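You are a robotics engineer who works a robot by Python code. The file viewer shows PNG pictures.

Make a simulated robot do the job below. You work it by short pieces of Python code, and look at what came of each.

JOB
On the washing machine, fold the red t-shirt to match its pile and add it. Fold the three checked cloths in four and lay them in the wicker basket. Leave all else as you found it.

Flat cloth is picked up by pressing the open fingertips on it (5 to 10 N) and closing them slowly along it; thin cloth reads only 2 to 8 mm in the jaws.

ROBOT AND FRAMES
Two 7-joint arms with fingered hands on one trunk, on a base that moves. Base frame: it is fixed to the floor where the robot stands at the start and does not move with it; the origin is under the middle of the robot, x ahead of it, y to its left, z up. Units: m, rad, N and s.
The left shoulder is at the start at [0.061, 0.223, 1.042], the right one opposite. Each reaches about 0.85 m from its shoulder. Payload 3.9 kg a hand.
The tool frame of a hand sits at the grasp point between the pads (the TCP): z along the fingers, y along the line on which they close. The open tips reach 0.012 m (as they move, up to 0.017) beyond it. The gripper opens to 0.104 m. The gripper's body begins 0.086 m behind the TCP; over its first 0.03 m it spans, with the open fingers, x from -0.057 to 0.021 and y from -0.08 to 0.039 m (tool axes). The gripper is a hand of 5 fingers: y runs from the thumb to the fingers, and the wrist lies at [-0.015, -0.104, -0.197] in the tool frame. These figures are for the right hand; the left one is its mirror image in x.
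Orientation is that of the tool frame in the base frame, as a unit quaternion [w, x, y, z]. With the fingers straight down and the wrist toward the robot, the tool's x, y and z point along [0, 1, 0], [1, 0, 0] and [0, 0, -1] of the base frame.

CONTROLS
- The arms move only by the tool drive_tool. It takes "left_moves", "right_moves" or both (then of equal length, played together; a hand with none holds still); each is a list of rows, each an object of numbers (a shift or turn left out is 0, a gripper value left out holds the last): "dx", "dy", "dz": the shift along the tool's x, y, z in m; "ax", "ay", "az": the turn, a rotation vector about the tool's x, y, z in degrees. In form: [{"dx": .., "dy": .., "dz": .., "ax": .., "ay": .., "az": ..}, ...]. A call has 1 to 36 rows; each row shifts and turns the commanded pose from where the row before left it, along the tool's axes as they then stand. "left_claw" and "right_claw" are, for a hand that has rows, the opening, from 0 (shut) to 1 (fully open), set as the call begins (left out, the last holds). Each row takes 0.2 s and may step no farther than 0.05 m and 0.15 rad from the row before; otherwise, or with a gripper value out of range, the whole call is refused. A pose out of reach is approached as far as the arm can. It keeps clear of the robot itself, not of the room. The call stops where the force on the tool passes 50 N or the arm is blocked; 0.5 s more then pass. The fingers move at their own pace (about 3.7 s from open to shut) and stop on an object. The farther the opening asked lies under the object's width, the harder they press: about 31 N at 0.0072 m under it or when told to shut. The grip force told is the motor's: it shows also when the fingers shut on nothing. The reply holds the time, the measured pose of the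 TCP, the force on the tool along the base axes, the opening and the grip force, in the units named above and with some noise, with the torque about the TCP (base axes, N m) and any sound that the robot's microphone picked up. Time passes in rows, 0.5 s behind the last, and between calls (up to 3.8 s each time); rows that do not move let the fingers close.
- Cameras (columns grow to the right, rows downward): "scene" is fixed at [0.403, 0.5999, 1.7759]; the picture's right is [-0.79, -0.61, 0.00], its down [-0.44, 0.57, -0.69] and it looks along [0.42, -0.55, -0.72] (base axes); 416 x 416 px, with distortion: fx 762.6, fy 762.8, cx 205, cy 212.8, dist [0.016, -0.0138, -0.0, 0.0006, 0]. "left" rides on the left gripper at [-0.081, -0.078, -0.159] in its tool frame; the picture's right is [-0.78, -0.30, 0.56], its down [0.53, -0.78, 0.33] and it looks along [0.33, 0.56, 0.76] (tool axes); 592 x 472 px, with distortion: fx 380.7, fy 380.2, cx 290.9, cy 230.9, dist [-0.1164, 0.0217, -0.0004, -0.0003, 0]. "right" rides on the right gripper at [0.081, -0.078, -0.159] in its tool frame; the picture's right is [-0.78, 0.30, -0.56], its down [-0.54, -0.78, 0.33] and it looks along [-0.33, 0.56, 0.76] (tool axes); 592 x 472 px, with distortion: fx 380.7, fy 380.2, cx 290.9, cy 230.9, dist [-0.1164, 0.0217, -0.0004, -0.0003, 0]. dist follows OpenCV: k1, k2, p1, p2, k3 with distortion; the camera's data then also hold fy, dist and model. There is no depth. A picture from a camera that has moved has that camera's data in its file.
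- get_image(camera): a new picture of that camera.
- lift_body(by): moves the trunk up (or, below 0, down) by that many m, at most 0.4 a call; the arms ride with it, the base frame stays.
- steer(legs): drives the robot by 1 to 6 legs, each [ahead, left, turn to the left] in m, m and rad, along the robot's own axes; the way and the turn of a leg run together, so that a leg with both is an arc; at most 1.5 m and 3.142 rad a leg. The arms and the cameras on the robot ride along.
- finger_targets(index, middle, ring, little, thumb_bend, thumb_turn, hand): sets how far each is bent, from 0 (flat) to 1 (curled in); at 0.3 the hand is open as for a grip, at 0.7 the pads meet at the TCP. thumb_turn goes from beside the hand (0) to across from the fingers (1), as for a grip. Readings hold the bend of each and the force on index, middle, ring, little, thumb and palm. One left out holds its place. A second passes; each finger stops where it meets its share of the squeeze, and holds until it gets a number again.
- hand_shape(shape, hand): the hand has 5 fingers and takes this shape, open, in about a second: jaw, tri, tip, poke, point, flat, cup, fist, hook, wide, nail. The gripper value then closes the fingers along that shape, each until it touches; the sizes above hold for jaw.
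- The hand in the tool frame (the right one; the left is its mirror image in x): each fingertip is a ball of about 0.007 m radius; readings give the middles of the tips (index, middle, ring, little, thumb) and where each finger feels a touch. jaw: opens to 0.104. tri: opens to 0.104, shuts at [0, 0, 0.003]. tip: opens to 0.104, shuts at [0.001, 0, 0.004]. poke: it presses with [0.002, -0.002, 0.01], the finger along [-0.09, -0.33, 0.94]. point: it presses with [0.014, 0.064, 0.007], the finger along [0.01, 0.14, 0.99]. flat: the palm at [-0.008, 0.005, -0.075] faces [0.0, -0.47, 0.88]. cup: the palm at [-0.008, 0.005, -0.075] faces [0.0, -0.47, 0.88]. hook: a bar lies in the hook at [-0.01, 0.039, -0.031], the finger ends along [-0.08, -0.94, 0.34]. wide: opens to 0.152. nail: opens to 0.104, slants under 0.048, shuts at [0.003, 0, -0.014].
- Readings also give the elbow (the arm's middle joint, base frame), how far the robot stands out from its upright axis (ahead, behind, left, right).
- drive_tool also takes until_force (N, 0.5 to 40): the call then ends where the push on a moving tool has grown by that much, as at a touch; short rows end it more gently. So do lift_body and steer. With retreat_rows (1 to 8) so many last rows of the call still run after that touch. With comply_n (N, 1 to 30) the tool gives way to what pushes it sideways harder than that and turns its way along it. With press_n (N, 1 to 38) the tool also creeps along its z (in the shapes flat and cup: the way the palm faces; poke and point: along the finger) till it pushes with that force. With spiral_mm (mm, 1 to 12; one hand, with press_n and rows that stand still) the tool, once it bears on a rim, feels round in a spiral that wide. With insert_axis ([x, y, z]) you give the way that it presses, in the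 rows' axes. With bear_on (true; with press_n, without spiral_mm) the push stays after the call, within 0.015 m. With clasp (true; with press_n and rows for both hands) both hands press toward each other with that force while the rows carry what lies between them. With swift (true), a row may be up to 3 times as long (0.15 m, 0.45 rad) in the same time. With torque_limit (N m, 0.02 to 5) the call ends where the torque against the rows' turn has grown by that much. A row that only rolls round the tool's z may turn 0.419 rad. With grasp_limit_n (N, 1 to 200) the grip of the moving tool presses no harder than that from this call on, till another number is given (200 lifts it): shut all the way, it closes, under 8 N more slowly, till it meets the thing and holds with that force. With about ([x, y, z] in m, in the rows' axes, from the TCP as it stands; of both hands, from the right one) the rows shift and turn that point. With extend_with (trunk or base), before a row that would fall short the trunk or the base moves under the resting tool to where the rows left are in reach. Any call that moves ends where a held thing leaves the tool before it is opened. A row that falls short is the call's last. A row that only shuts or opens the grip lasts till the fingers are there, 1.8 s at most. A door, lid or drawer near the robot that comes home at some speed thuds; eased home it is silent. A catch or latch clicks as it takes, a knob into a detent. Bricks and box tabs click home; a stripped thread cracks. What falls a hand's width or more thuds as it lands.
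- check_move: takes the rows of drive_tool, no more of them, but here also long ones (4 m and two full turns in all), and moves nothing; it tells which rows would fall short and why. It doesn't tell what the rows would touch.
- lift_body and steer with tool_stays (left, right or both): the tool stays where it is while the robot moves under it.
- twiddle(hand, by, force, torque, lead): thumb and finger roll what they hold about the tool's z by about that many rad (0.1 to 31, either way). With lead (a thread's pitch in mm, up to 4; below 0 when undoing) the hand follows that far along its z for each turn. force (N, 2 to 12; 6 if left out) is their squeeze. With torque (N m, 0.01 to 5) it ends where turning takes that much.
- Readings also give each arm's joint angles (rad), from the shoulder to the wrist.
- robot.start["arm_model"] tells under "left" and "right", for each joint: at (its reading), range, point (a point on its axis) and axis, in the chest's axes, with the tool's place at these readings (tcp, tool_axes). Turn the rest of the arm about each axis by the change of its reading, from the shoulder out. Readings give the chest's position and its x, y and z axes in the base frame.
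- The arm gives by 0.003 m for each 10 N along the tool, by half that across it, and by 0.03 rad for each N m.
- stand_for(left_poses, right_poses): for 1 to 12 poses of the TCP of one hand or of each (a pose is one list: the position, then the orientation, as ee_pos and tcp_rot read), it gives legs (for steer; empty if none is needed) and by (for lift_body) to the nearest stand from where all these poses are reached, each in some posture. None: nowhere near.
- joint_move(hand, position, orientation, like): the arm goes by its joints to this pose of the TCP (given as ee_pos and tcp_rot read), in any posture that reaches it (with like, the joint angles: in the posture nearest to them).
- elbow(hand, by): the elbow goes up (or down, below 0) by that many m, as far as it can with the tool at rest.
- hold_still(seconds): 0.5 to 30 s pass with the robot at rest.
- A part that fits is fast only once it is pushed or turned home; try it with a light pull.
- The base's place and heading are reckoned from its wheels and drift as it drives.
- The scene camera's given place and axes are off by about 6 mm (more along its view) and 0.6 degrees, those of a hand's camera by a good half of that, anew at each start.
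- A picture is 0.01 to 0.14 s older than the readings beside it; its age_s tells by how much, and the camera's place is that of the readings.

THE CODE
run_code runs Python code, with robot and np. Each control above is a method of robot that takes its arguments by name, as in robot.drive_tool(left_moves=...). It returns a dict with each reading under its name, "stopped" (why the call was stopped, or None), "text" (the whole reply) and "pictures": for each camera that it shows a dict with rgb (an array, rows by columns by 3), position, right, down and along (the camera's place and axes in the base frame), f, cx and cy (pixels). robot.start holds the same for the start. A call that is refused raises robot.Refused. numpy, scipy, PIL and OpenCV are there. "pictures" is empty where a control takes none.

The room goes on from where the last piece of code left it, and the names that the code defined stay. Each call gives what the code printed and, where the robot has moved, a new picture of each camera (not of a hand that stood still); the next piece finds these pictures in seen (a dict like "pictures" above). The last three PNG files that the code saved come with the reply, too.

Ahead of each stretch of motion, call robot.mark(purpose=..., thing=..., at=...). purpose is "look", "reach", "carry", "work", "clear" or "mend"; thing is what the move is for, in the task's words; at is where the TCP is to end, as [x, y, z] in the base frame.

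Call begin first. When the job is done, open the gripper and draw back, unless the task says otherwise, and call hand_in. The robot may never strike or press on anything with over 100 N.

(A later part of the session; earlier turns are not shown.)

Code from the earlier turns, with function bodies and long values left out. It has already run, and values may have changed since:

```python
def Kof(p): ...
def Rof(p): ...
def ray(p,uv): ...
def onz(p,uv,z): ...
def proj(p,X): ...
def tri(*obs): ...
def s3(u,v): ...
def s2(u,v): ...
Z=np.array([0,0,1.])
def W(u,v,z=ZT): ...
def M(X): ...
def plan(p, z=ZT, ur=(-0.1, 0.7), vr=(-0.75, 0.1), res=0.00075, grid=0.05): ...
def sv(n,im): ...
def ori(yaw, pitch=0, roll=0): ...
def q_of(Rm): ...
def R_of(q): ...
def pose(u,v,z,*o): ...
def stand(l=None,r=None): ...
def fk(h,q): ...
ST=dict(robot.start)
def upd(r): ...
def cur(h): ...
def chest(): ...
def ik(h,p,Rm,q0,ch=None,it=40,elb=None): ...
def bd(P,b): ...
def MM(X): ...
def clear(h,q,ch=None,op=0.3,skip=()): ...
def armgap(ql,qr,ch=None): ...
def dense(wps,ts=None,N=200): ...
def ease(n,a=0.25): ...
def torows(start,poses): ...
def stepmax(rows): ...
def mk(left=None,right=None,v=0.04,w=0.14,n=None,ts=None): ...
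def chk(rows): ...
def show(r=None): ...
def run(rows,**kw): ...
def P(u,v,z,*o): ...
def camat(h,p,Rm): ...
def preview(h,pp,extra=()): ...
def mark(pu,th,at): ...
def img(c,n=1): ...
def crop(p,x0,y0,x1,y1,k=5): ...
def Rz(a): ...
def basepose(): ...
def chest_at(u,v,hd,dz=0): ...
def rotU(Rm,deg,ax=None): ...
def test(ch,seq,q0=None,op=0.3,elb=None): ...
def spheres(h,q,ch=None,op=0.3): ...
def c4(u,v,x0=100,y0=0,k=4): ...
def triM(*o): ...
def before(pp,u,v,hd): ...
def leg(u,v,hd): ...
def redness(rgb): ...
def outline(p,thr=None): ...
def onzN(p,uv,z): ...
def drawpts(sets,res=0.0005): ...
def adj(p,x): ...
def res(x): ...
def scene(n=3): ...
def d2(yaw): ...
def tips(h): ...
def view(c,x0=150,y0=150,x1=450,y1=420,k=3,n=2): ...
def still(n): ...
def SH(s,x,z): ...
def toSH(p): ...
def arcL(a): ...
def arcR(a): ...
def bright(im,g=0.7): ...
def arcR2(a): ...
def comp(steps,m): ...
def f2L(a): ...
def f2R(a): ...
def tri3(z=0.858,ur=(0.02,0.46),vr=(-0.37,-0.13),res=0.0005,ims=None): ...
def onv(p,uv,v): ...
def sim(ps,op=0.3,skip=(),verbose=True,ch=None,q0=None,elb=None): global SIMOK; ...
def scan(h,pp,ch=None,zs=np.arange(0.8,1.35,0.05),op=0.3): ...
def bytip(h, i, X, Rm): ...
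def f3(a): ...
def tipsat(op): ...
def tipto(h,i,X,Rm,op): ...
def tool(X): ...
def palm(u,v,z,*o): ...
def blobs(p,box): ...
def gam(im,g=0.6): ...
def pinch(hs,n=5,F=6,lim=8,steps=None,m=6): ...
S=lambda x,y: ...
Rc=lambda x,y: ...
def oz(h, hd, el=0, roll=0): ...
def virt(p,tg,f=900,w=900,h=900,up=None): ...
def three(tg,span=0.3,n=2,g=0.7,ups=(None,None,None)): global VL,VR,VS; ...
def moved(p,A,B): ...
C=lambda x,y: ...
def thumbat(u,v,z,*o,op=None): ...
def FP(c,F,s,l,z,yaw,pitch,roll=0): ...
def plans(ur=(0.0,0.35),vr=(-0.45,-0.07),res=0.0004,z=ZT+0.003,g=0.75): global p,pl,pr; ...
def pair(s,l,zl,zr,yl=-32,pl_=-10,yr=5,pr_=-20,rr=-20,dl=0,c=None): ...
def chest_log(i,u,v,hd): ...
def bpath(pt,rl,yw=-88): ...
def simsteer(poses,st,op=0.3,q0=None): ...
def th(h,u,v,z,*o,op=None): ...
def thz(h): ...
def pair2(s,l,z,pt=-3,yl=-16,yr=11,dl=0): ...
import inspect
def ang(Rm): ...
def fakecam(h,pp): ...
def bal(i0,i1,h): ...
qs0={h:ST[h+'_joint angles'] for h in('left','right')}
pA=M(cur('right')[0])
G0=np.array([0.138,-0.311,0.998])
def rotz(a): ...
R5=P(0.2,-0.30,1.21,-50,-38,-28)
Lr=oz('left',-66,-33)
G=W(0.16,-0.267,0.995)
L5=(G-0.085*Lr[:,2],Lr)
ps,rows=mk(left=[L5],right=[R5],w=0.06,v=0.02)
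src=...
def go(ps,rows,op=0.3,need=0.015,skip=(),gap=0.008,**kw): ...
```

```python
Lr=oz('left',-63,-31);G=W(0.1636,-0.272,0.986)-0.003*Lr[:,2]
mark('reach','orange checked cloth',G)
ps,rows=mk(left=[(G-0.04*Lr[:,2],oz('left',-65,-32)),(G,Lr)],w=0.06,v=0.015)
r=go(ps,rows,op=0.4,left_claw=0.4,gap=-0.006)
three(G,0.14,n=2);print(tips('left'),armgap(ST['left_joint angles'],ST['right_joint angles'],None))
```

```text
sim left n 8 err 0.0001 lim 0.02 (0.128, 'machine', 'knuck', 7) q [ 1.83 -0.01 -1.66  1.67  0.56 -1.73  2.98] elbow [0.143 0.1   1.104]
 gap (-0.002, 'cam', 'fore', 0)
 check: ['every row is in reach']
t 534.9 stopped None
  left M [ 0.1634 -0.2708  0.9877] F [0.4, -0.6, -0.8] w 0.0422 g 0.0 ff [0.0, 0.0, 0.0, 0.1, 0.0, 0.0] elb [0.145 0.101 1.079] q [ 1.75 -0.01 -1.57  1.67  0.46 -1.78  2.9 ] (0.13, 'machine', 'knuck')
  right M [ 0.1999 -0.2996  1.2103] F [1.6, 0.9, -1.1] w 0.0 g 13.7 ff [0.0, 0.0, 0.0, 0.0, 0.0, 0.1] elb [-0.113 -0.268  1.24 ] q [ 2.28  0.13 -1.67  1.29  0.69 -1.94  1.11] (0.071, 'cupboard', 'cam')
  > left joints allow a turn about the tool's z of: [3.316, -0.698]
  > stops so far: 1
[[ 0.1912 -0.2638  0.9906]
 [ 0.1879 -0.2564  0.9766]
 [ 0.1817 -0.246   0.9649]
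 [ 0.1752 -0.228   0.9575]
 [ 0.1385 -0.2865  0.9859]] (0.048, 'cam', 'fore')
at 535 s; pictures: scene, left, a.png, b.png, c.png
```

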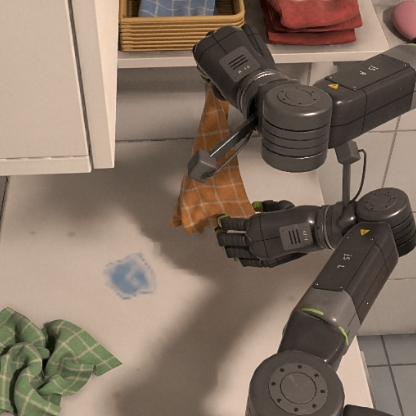

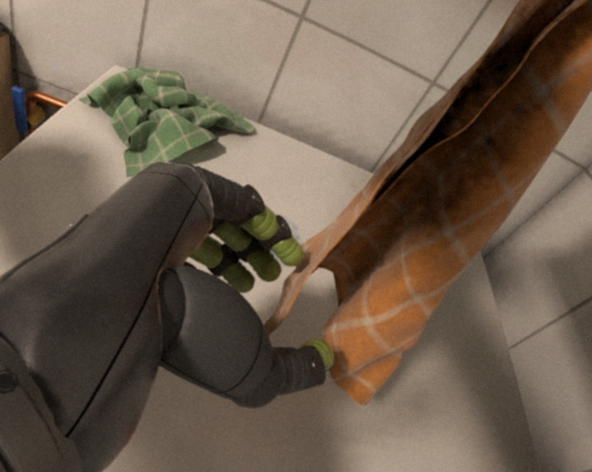

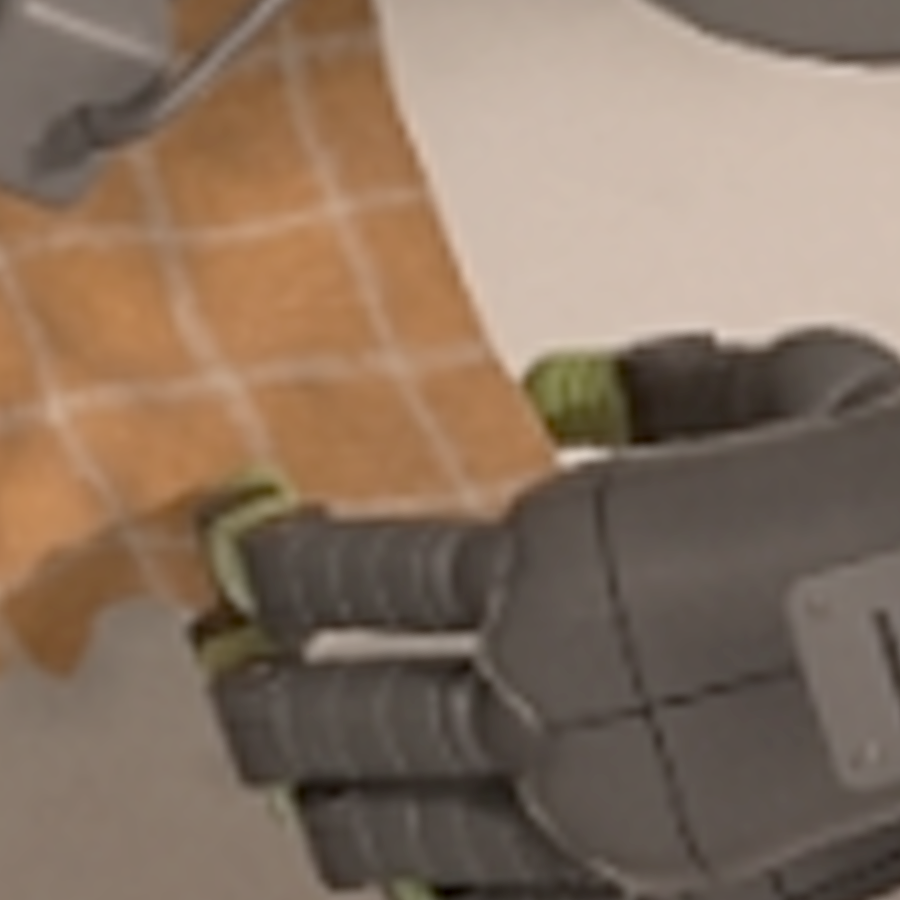

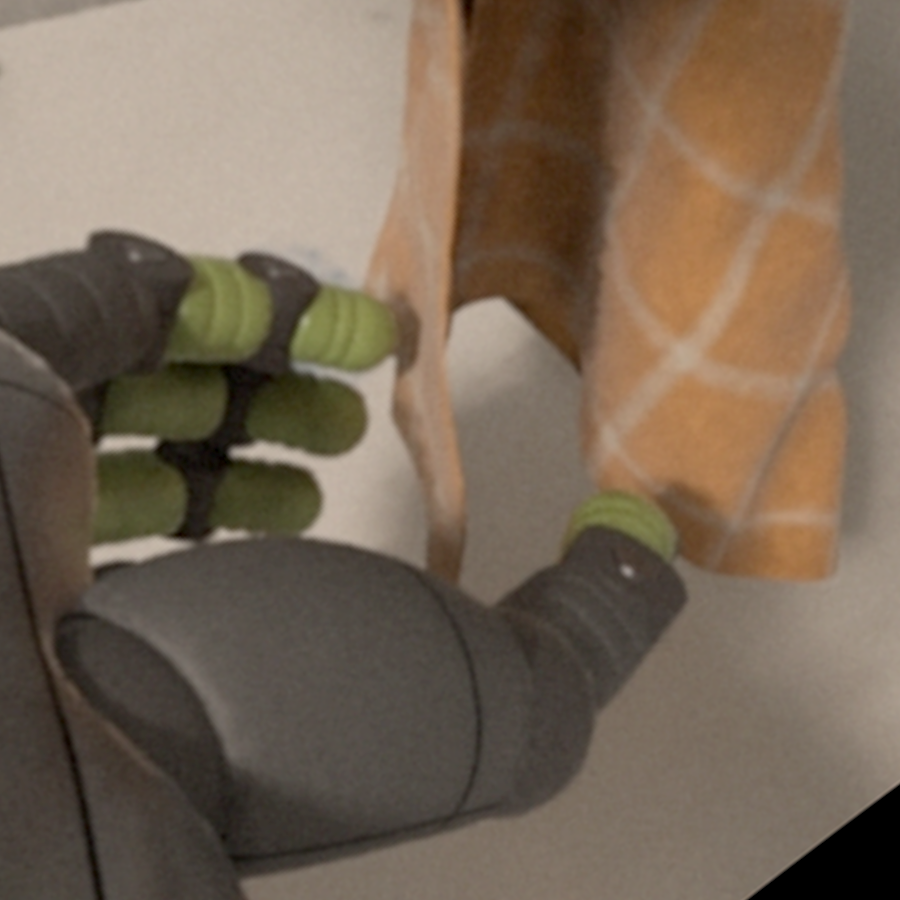

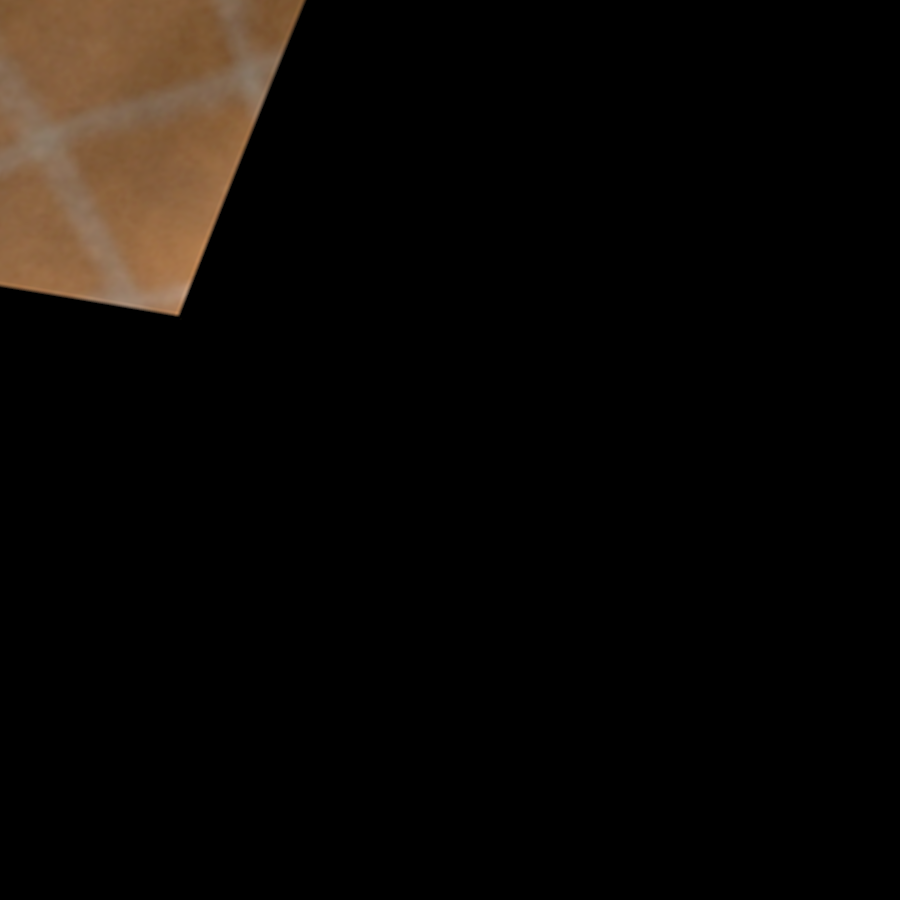

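```python
r=run({'left':still(9)},left_claw=0,grasp_limit_n=14);show(r);print(ST['left_fingertips'])
three(G,0.14,n=1)
```

```text
t 539.5 stopped None
  left M [ 0.1632 -0.2705  0.9875] F [0.4, -0.8, -0.3] w 0.0 g 14.0 ff [0.0, 0.0, 0.1, 0.0, 0.0, 0.0] elb [0.145 0.101 1.079] q [ 1.75 -0.01 -1.58  1.67  0.46 -1.78  2.9 ] (0.13, 'machine', 'knuck')
  right M [ 0.2001 -0.2997  1.2099] F [1.6, 1.0, -1.2] w 0.0 g 13.7 ff [0.1, 0.0, 0.0, 0.1, 0.1, 0.0] elb [-0.113 -0.268  1.24 ] q [ 2.28  0.13 -1.67  1.29  0.69 -1.94  1.11] (0.071, 'cupboard', 'cam')
  > left joints allow a turn about the tool's z of: [3.316, -0.698]
  > stops so far: 1
[[-0.005, 0.0051, 0.0054], [0.0109, 0.0012, 0.005], [0.0267, -0.0018, 0.0016], [0.043, 0.0013, -0.0117], [-0.0004, -0.0056, 0.0039]]
at 540 s; pictures: scene, left, a.png, b.png, c.png
```

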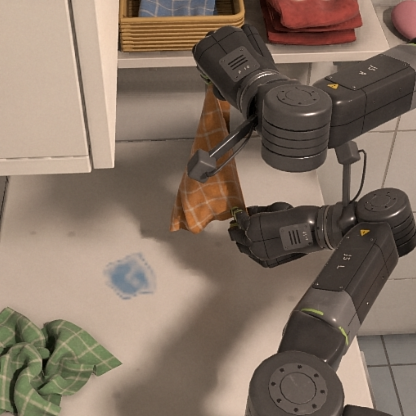

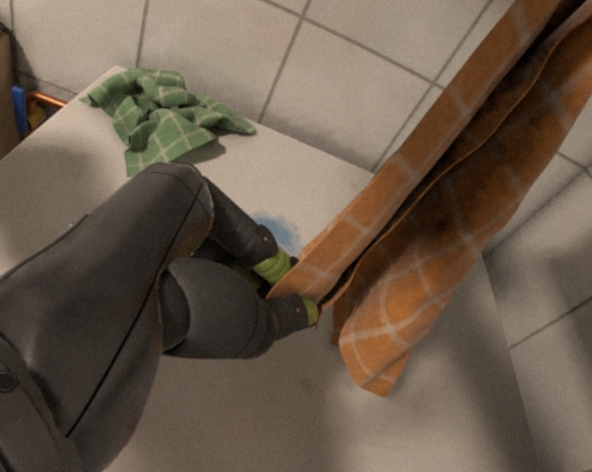

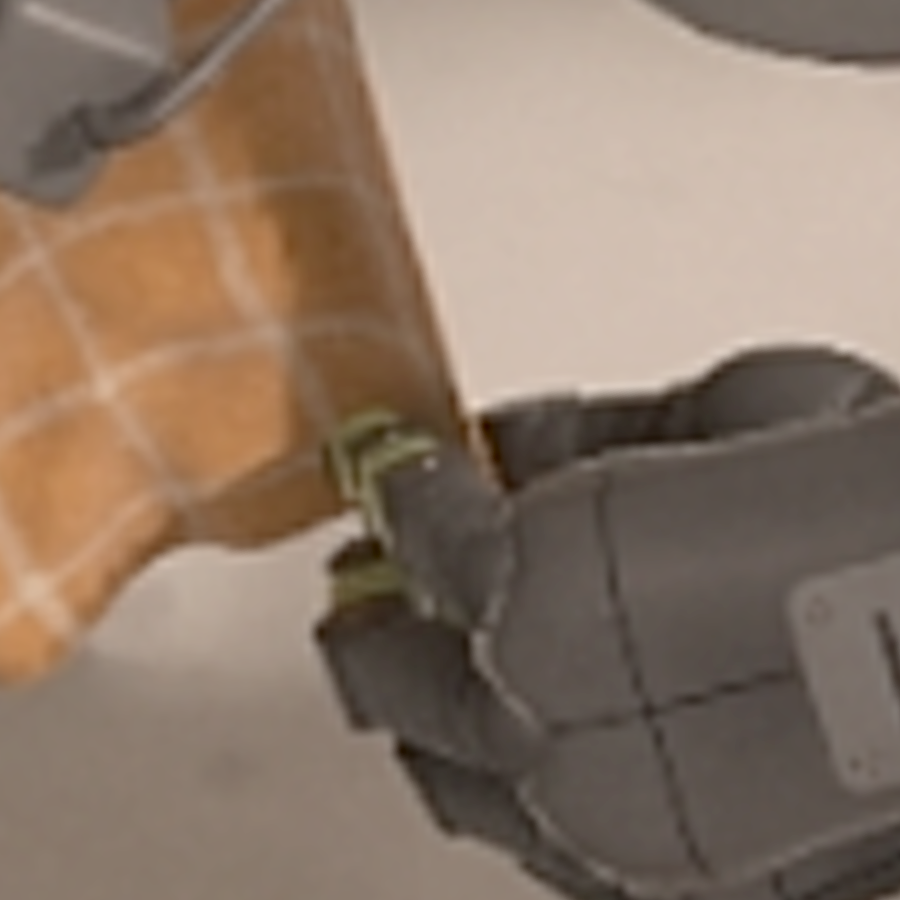

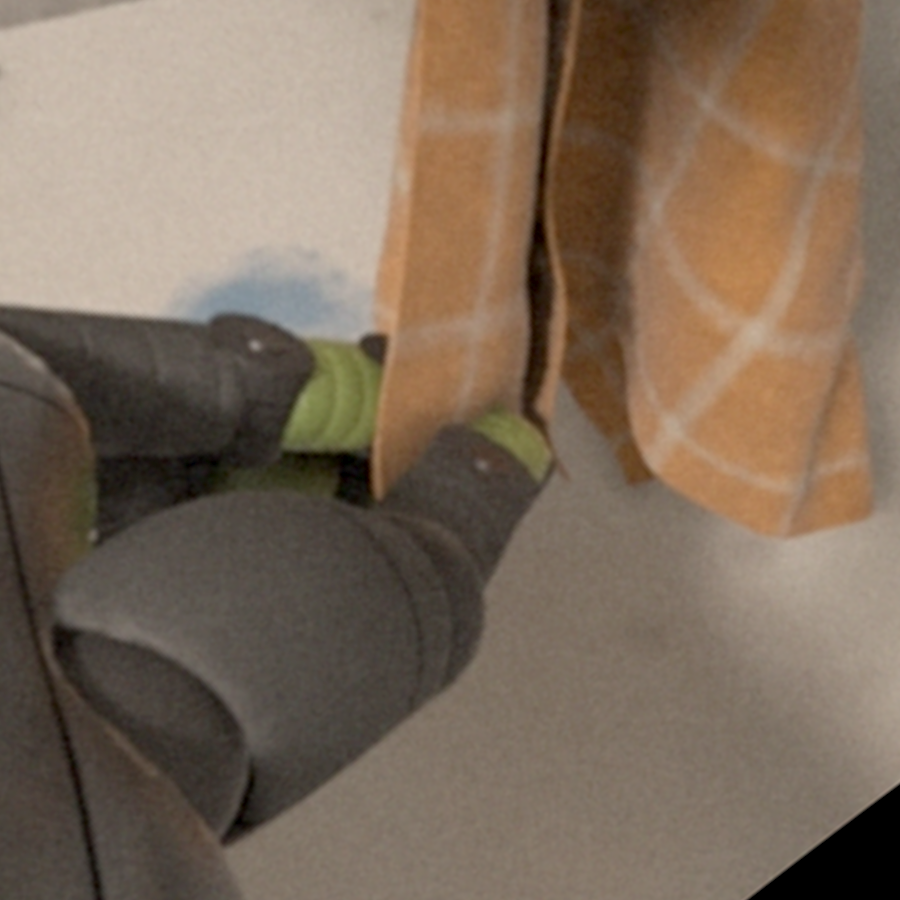

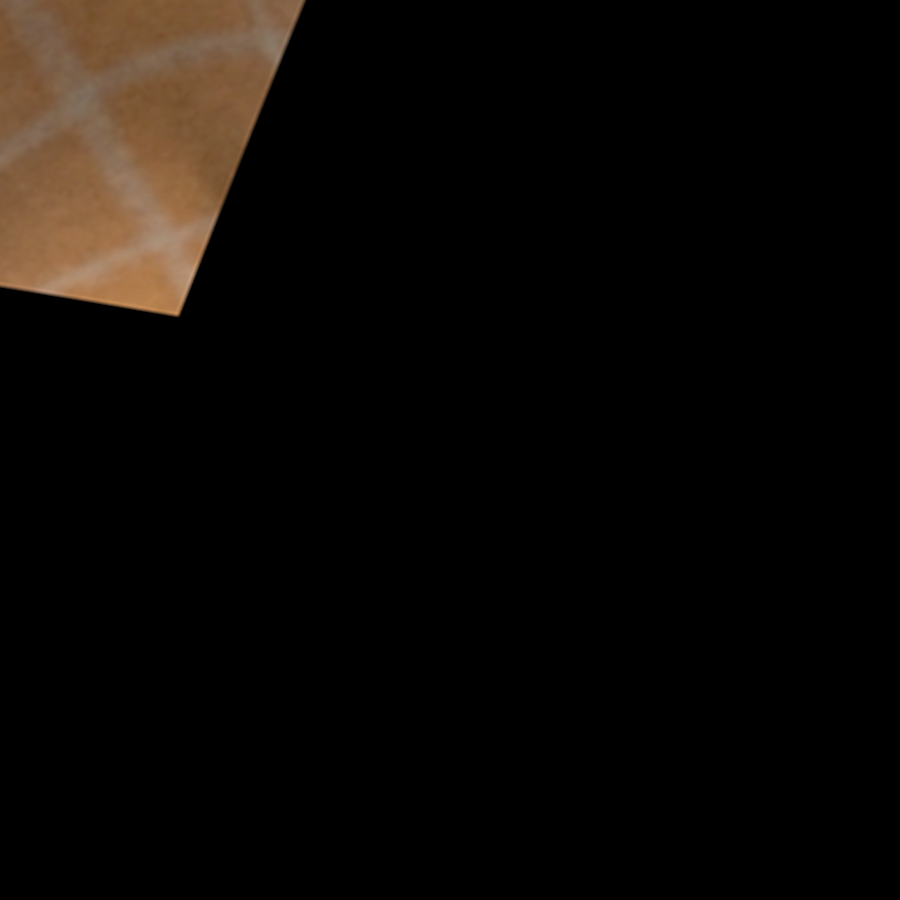

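```python
def two(mid,F,tilt,D,oL,oR):
    # mid: midpoint (u,v,z); F: facing; tilt: right hand above left by this angle
    e=np.r_[d2(F+90)*np.cos(np.radians(tilt)),-np.sin(np.radians(tilt))]
    a=np.array(mid)+e*D/2;b=np.array(mid)-e*D/2
    return P(*a,*oL),P(*b,*oR)
print(ang(cur('left')[1]),ang(cur('right')[1]))
ws=[two((0.17,-0.27,1.105),15,55,0.222,(12,-2,-50),(-36,-36,-22)),
    two((0.13,-0.25,1.11),-3,25,0.221,(-10,-4,-32),(-15,-28,-12)),
    two((0.05,-0.24,1.10),-10,0,0.221,(-30,-4,-14),(0,-18,-5)),
    two((-0.035,-0.24,1.055),-10,0,0.221,(-38,-2,-8),(2,-12,-3))]
ps,rows=mk(left=[w[0] for w in ws],right=[w[1] for w in ws],v=0.022,w=0.07,ts=[0,1,2.1,3.3,4.2])
print([round(float(np.linalg.norm(a[0]-b[0])),3) for a,b in zip(ps['left'],ps['right'])])
sim(ps,0.0);chk(rows)
```

```text
[ 27.  -0. -59.] [-50. -38. -28.]
[0.227, 0.227, 0.227, 0.226, 0.226, 0.225, 0.224, 0.223, 0.222, 0.222, 0.222, 0.222, 0.221, 0.22, 0.219, 0.219, 0.219, 0.22, 0.221, 0.221, 0.221, 0.22, 0.219, 0.219, 0.218, 0.219, 0.22, 0.222, 0.223, 0.224, 0.224, 0.223, 0.223, 0.222, 0.222, 0.221, 0.221, 0.221]
 sim left n 38 err 0.0002 lim 0.11 (0.129, 'machine', 'knuck', 0) q [ 2.16  0.19 -1.31  2.06  1.42 -1.66  1.78] elbow [0.145 0.174 1.213]
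 sim right n 38 err 0.0002 lim 0.08 (0.048, 'shelf2', 'elbow', 24) q [ 2.07  1.47 -1.34  2.18  1.7  -1.2   0.24] elbow [-0.46  -0.42   1.089]
 gap (0.006, 'cam', 'cam', 15)
 check: ['every row is in reach']
at 540 s; pictures: scene
```

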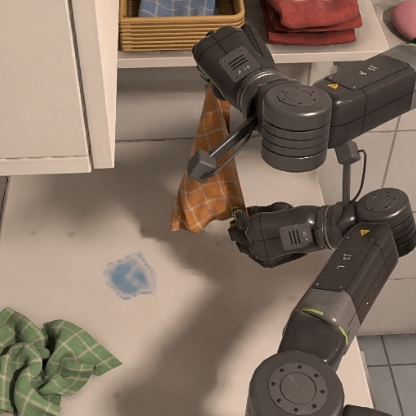

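```python
ws=[two((0.17,-0.27,1.105),12,56,0.222,(0,-2,-50),(-26,-36,-18)),
    two((0.13,-0.25,1.11),-5,25,0.221,(-22,-4,-32),(-5,-28,-8)),
    two((0.05,-0.24,1.10),-10,0,0.221,(-34,-4,-14),(2,-18,-3)),
    two((-0.035,-0.24,1.055),-10,0,0.220,(-38,-2,-8),(2,-12,-2))]
ps,rows=mk(left=[w[0] for w in ws],right=[w[1] for w in ws],v=0.026,w=0.08,ts=[0,1,2.1,3.3,4.2])
print([round(float(np.linalg.norm(a[0]-b[0])),3) for a,b in zip(ps['left'],ps['right'])])
mark('work','orange checked cloth',ws[-1][0][0])
r=go(ps,rows,op=0.0)
for i in range(6): robot.get_image(camera='scene')
three(W(-0.035,-0.24,0.93),0.45,n=1)
```

```text
[0.227, 0.227, 0.227, 0.226, 0.225, 0.225, 0.224, 0.223, 0.222, 0.222, 0.222, 0.221, 0.22, 0.219, 0.219, 0.219, 0.22, 0.221, 0.222, 0.221, 0.22, 0.219, 0.219, 0.219, 0.22, 0.222, 0.223, 0.223, 0.223, 0.222, 0.222, 0.221, 0.221, 0.22, 0.22]
 sim left n 35 err 0.0001 lim 0.11 (0.129, 'machine', 'knuck', 0) q [ 2.27  0.21 -1.41  2.06  1.48 -1.54  1.8 ] elbow [0.134 0.187 1.241]
 sim right n 35 err 0.0002 lim 0.08 (0.047, 'shelf2', 'elbow', 21) q [ 2.06  1.47 -1.34  2.17  1.72 -1.19  0.23] elbow [-0.461 -0.42   1.089]
 gap (0.026, 'cam', 'cam', 10)
 check: ['every row is in reach']
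t 547.0 stopped None
  left M [-0.0171 -0.1319  1.0544] F [1.0, -1.8, -0.2] w 0.0 g 14.3 ff [0.0, 0.0, 0.0, 0.0, 0.0, 0.0] elb [0.135 0.189 1.239] q [ 2.26  0.21 -1.4   2.07  1.47 -1.55  1.81] (0.185, 'cupboard', 'elbow')
  right M [-0.0551 -0.3477  1.0545] F [0.2, 2.2, -1.0] w 0.0 g 13.5 ff [0.0, 0.1, 0.1, 0.0, 0.0, 0.0] elb [-0.459 -0.419  1.089] q [ 2.02  1.47 -1.29  2.18  1.71 -1.2   0.25] (0.062, 'shelf2', 'elbow')
  > left joints allow a turn about the tool's z of: [4.189, -1.92]
  > right joints allow a turn about the tool's z of: [2.793, -3.142]
  > stops so far: 1
at 547 s; pictures: scene, right, left, a.png, b.png, c.png
```

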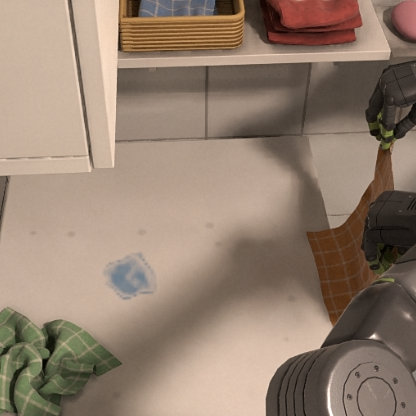

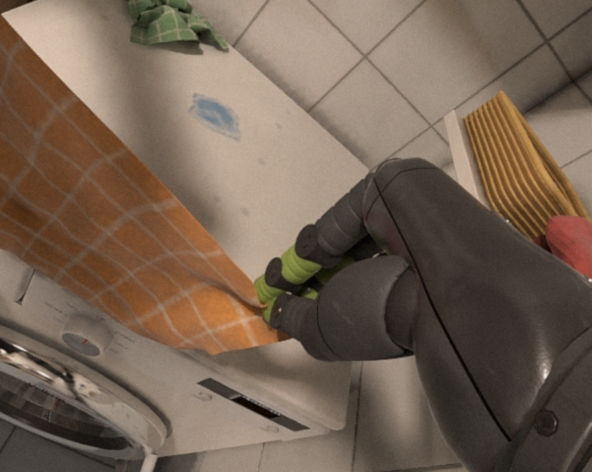

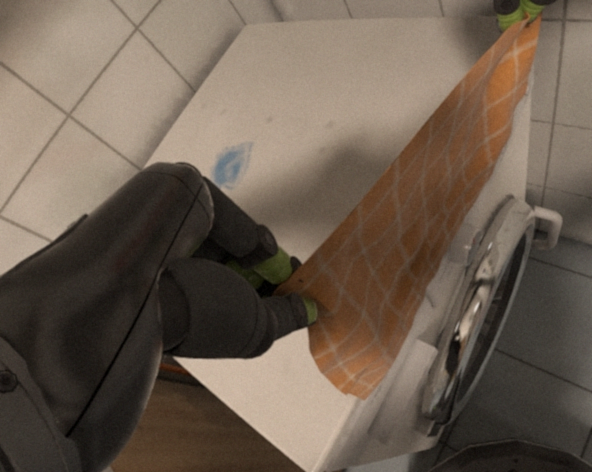

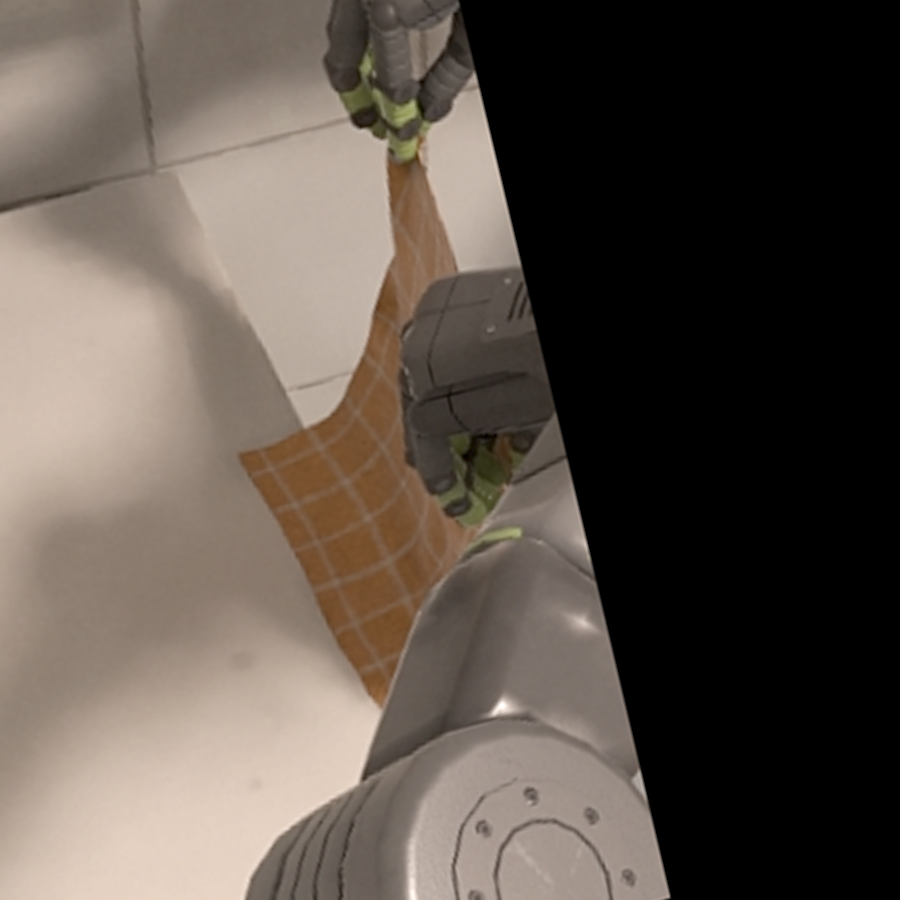

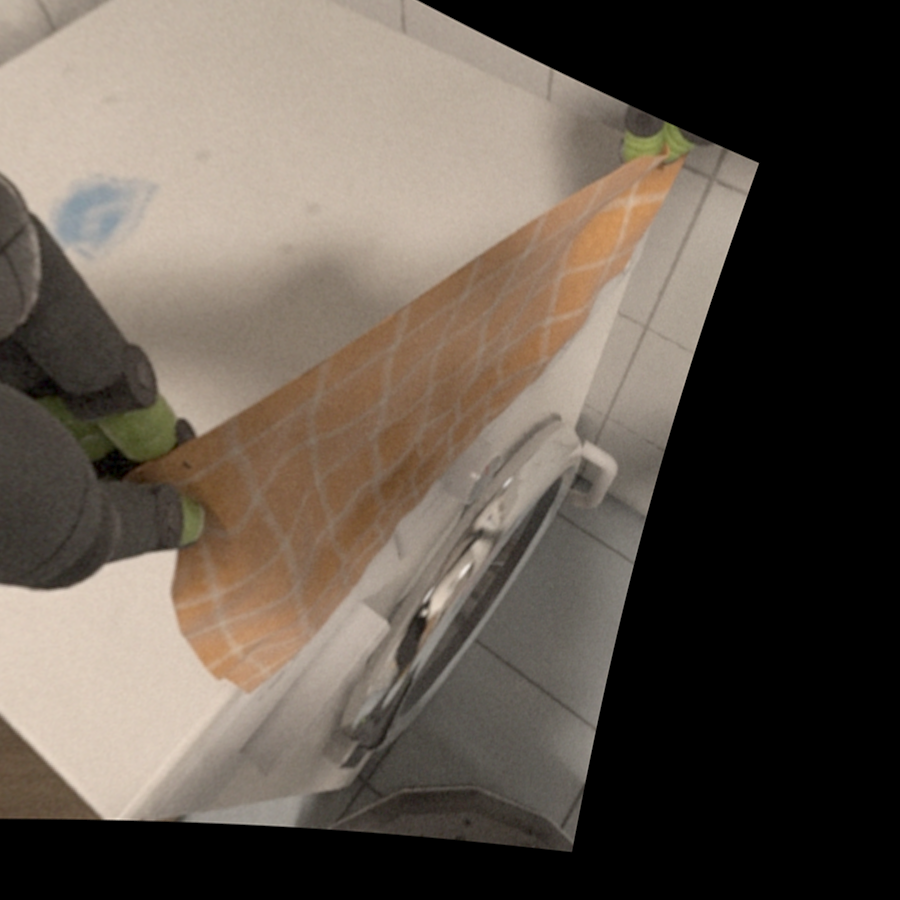

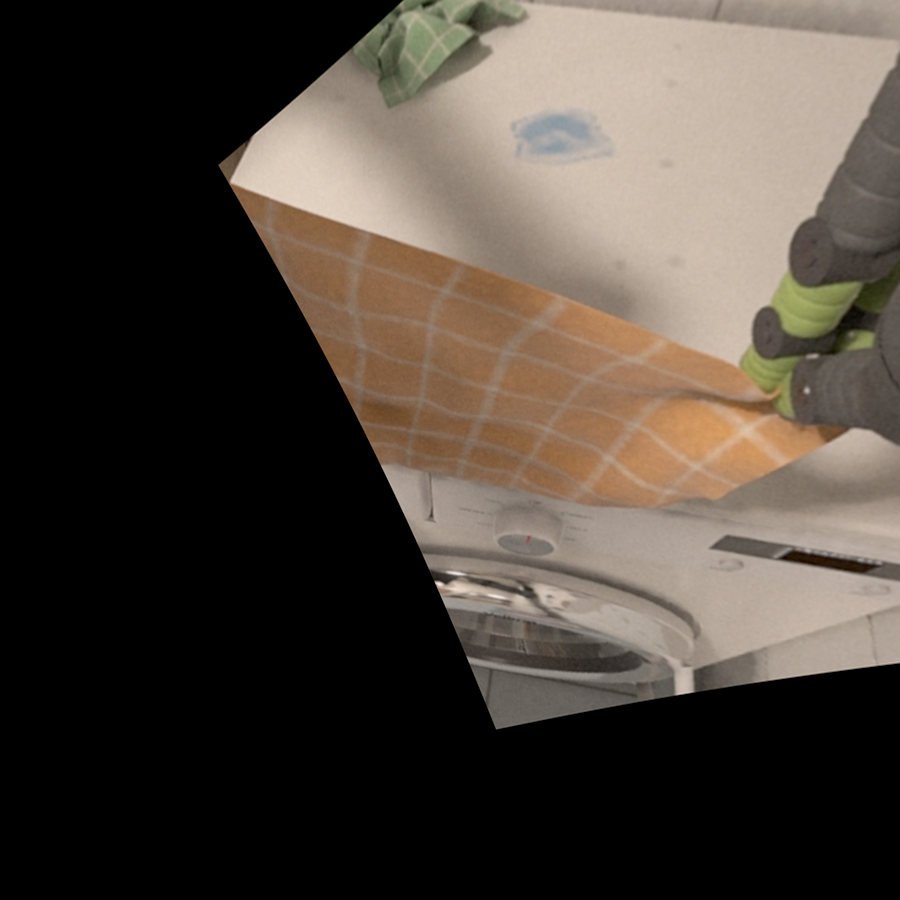

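```python
ws=[two((-0.05,-0.24,1.092),-9,0,0.221,(-39,-2,-8),(2,-12,-2)),
    two((-0.045,-0.24,1.06),-9,0,0.221,(-38,-2,-8),(2,-12,-2))]
ps,rows=mk(left=[w[0] for w in ws],right=[w[1] for w in ws],v=0.012,w=0.08,ts=[0,1.2,2])
r=go(ps,rows,op=0.0)
for i in range(6): robot.get_image(camera='scene')
three(W(-0.035,-0.24,0.93),0.45,n=1)
```

```text
sim left n 10 err 0.0001 lim 0.42 (0.185, 'cupboard', 'elbow', 9) q [ 2.27  0.19 -1.38  2.06  1.5  -1.56  1.82] elbow [0.128 0.182 1.245]
 sim right n 10 err 0.0001 lim 0.34 (0.061, 'shelf2', 'elbow', 1) q [ 2.03  1.48 -1.28  2.17  1.73 -1.22  0.23] elbow [-0.466 -0.419  1.088]
 gap (0.101, 'cam', 'cam', 0)
 check: ['every row is in reach']
t 549.6 stopped None
  left M [-0.0278 -0.1308  1.0603] F [1.4, -2.1, -0.3] w 0.0 g 13.9 ff [0.1, 0.0, 0.1, 0.0, 0.0, 0.1] elb [0.128 0.184 1.246] q [ 2.28  0.19 -1.38  2.06  1.51 -1.56  1.8 ] (0.185, 'cupboard', 'elbow')
  right M [-0.0625 -0.3488  1.0608] F [-0.4, 2.7, -0.6] w 0.0 g 13.9 ff [0.0, 0.0, 0.0, 0.0, 0.0, 0.0] elb [-0.464 -0.418  1.088] q [ 2.01  1.48 -1.25  2.17  1.74 -1.23  0.23] (0.064, 'shelf2', 'elbow')
  > left joints allow a turn about the tool's z of: [4.189, -1.92]
  > right joints allow a turn about the tool's z of: [2.793, -3.142]
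  > stops so far: 1
at 551 s; pictures: scene, right, left, a.png, b.png, c.png
```

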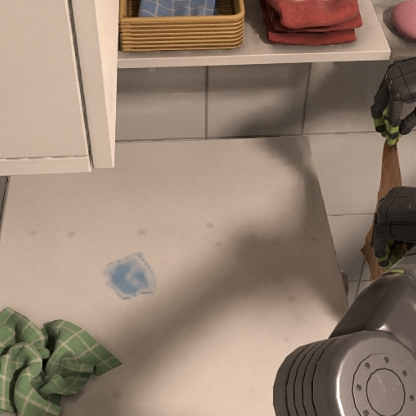

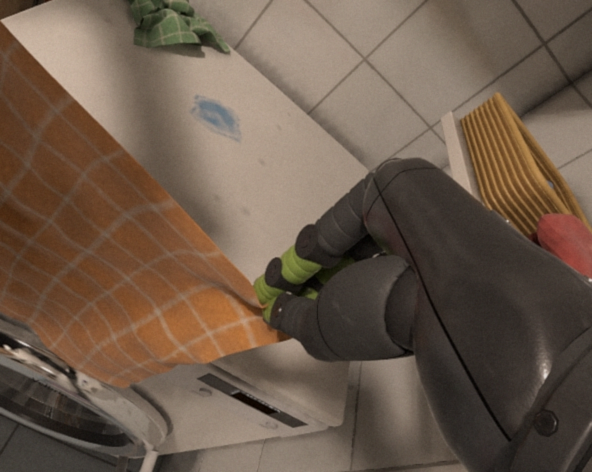

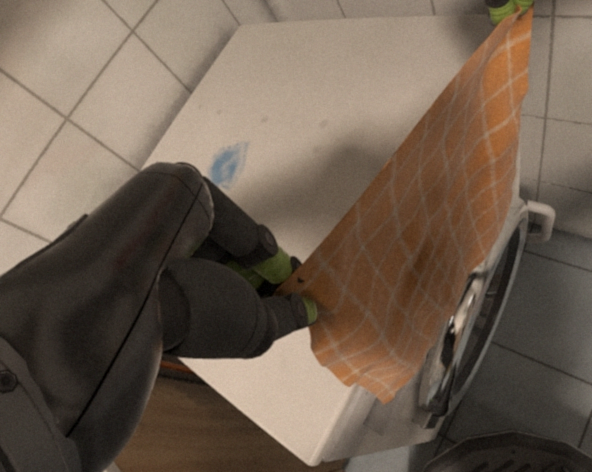

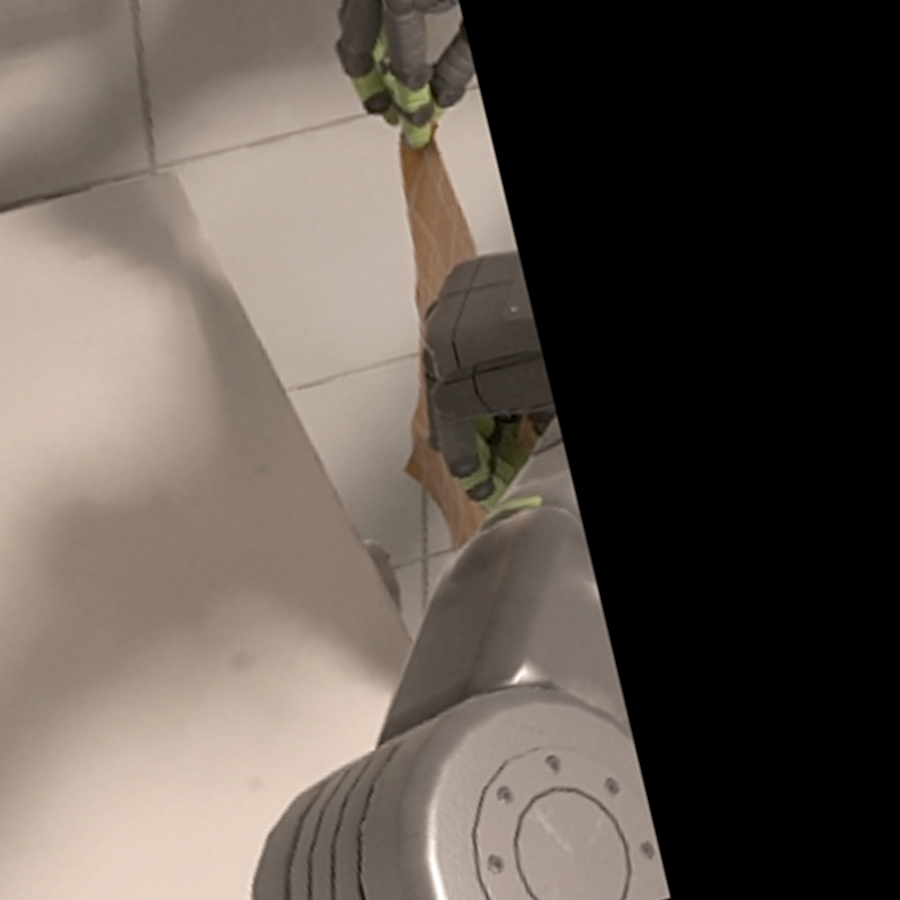

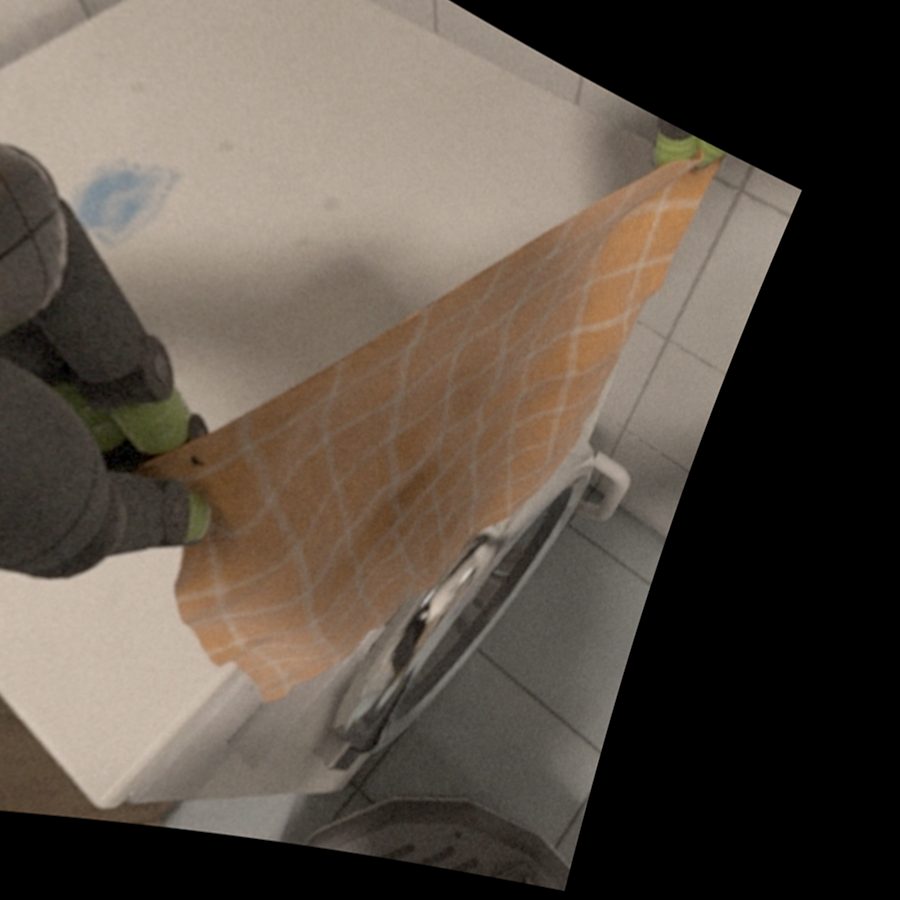

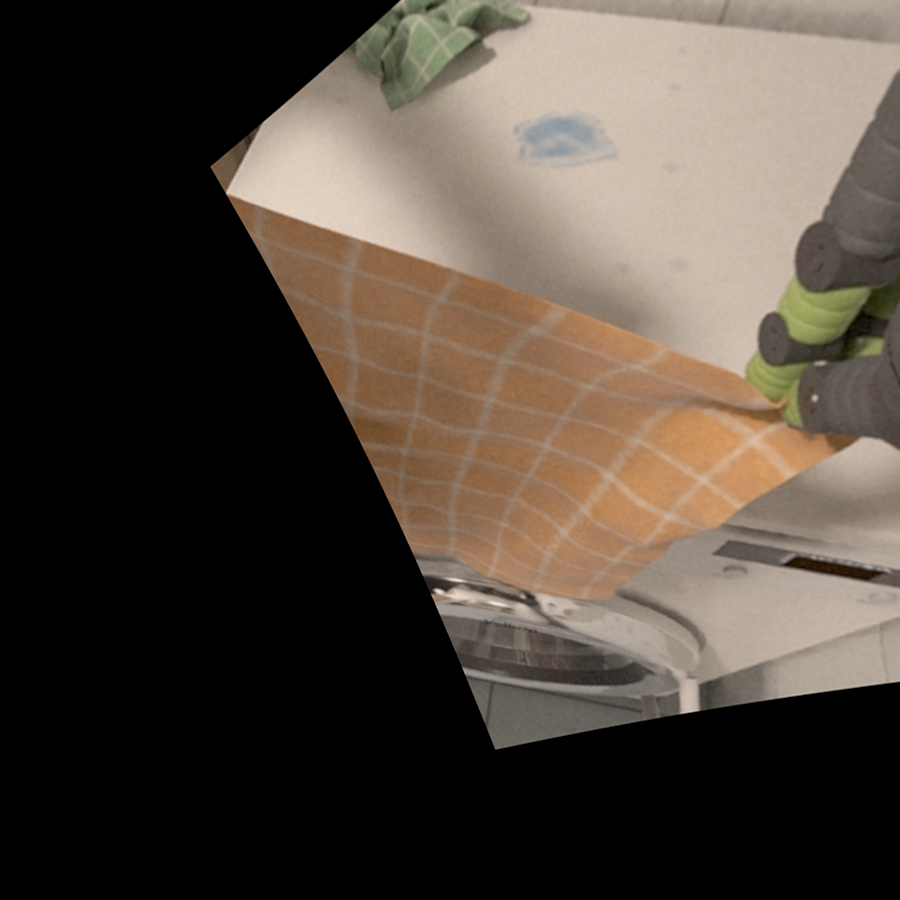

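```python
ws=[two((0.06,-0.24,1.035),-9,0,0.221,(-35,-2,-6),(2,-10,-2)),
    two((0.18,-0.242,0.995),-10,0,0.221,(-31,-2,-4),(1,-8,-1)),
    two((0.275,-0.245,0.965),-10,0,0.221,(-29,-4,-2),(0,-8,0))]
ps,rows=mk(left=[w[0] for w in ws],right=[w[1] for w in ws],v=0.022,w=0.08)
r=go(ps,rows,op=0.0)
plans(ur=(-0.02,0.33),vr=(-0.44,-0.04),res=0.0004)
```

```text
sim left n 20 err 0.0001 lim 0.45 (0.132, 'cupboard', 'fore', 19) q [ 1.98  0.44 -1.68  1.53  1.17 -1.24  1.19] elbow [0.185 0.243 1.145]
 sim right n 20 err 0.0002 lim 0.35 (0.043, 'shelf2', 'elbow', 7) q [ 1.79  0.56 -1.44  1.2   1.45 -0.97  0.17] elbow [-0.173 -0.39   1.091]
 gap (0.065, 'cam', 'cam', 18)
 check: ['every row is in reach']
t 555.7 stopped None
  left M [ 0.2952 -0.1347  0.9642] F [1.2, -1.6, -0.3] w 0.0 g 14.7 ff [0.0, 0.0, 0.0, 0.1, 0.1, 0.1] elb [0.187 0.247 1.148] q [ 1.99  0.45 -1.69  1.55  1.18 -1.24  1.21] (0.131, 'cupboard', 'fore')
  right M [ 0.2573 -0.3536  0.9651] F [0.1, 2.1, -0.9] w 0.0 g 14.4 ff [0.1, 0.0, 0.0, 0.0, 0.1, 0.1] elb [-0.175 -0.391  1.1  ] q [ 1.82  0.58 -1.49  1.22  1.48 -0.95  0.18] (0.067, 'shelf1', 'elbow')
  > left joints allow a turn about the tool's z of: [2.094, -1.745]
  > right joints allow a turn about the tool's z of: [1.92, -0.873]
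  > stops so far: 1
at 556 s; pictures: scene, right, left, a.png, b.png, c.png
```

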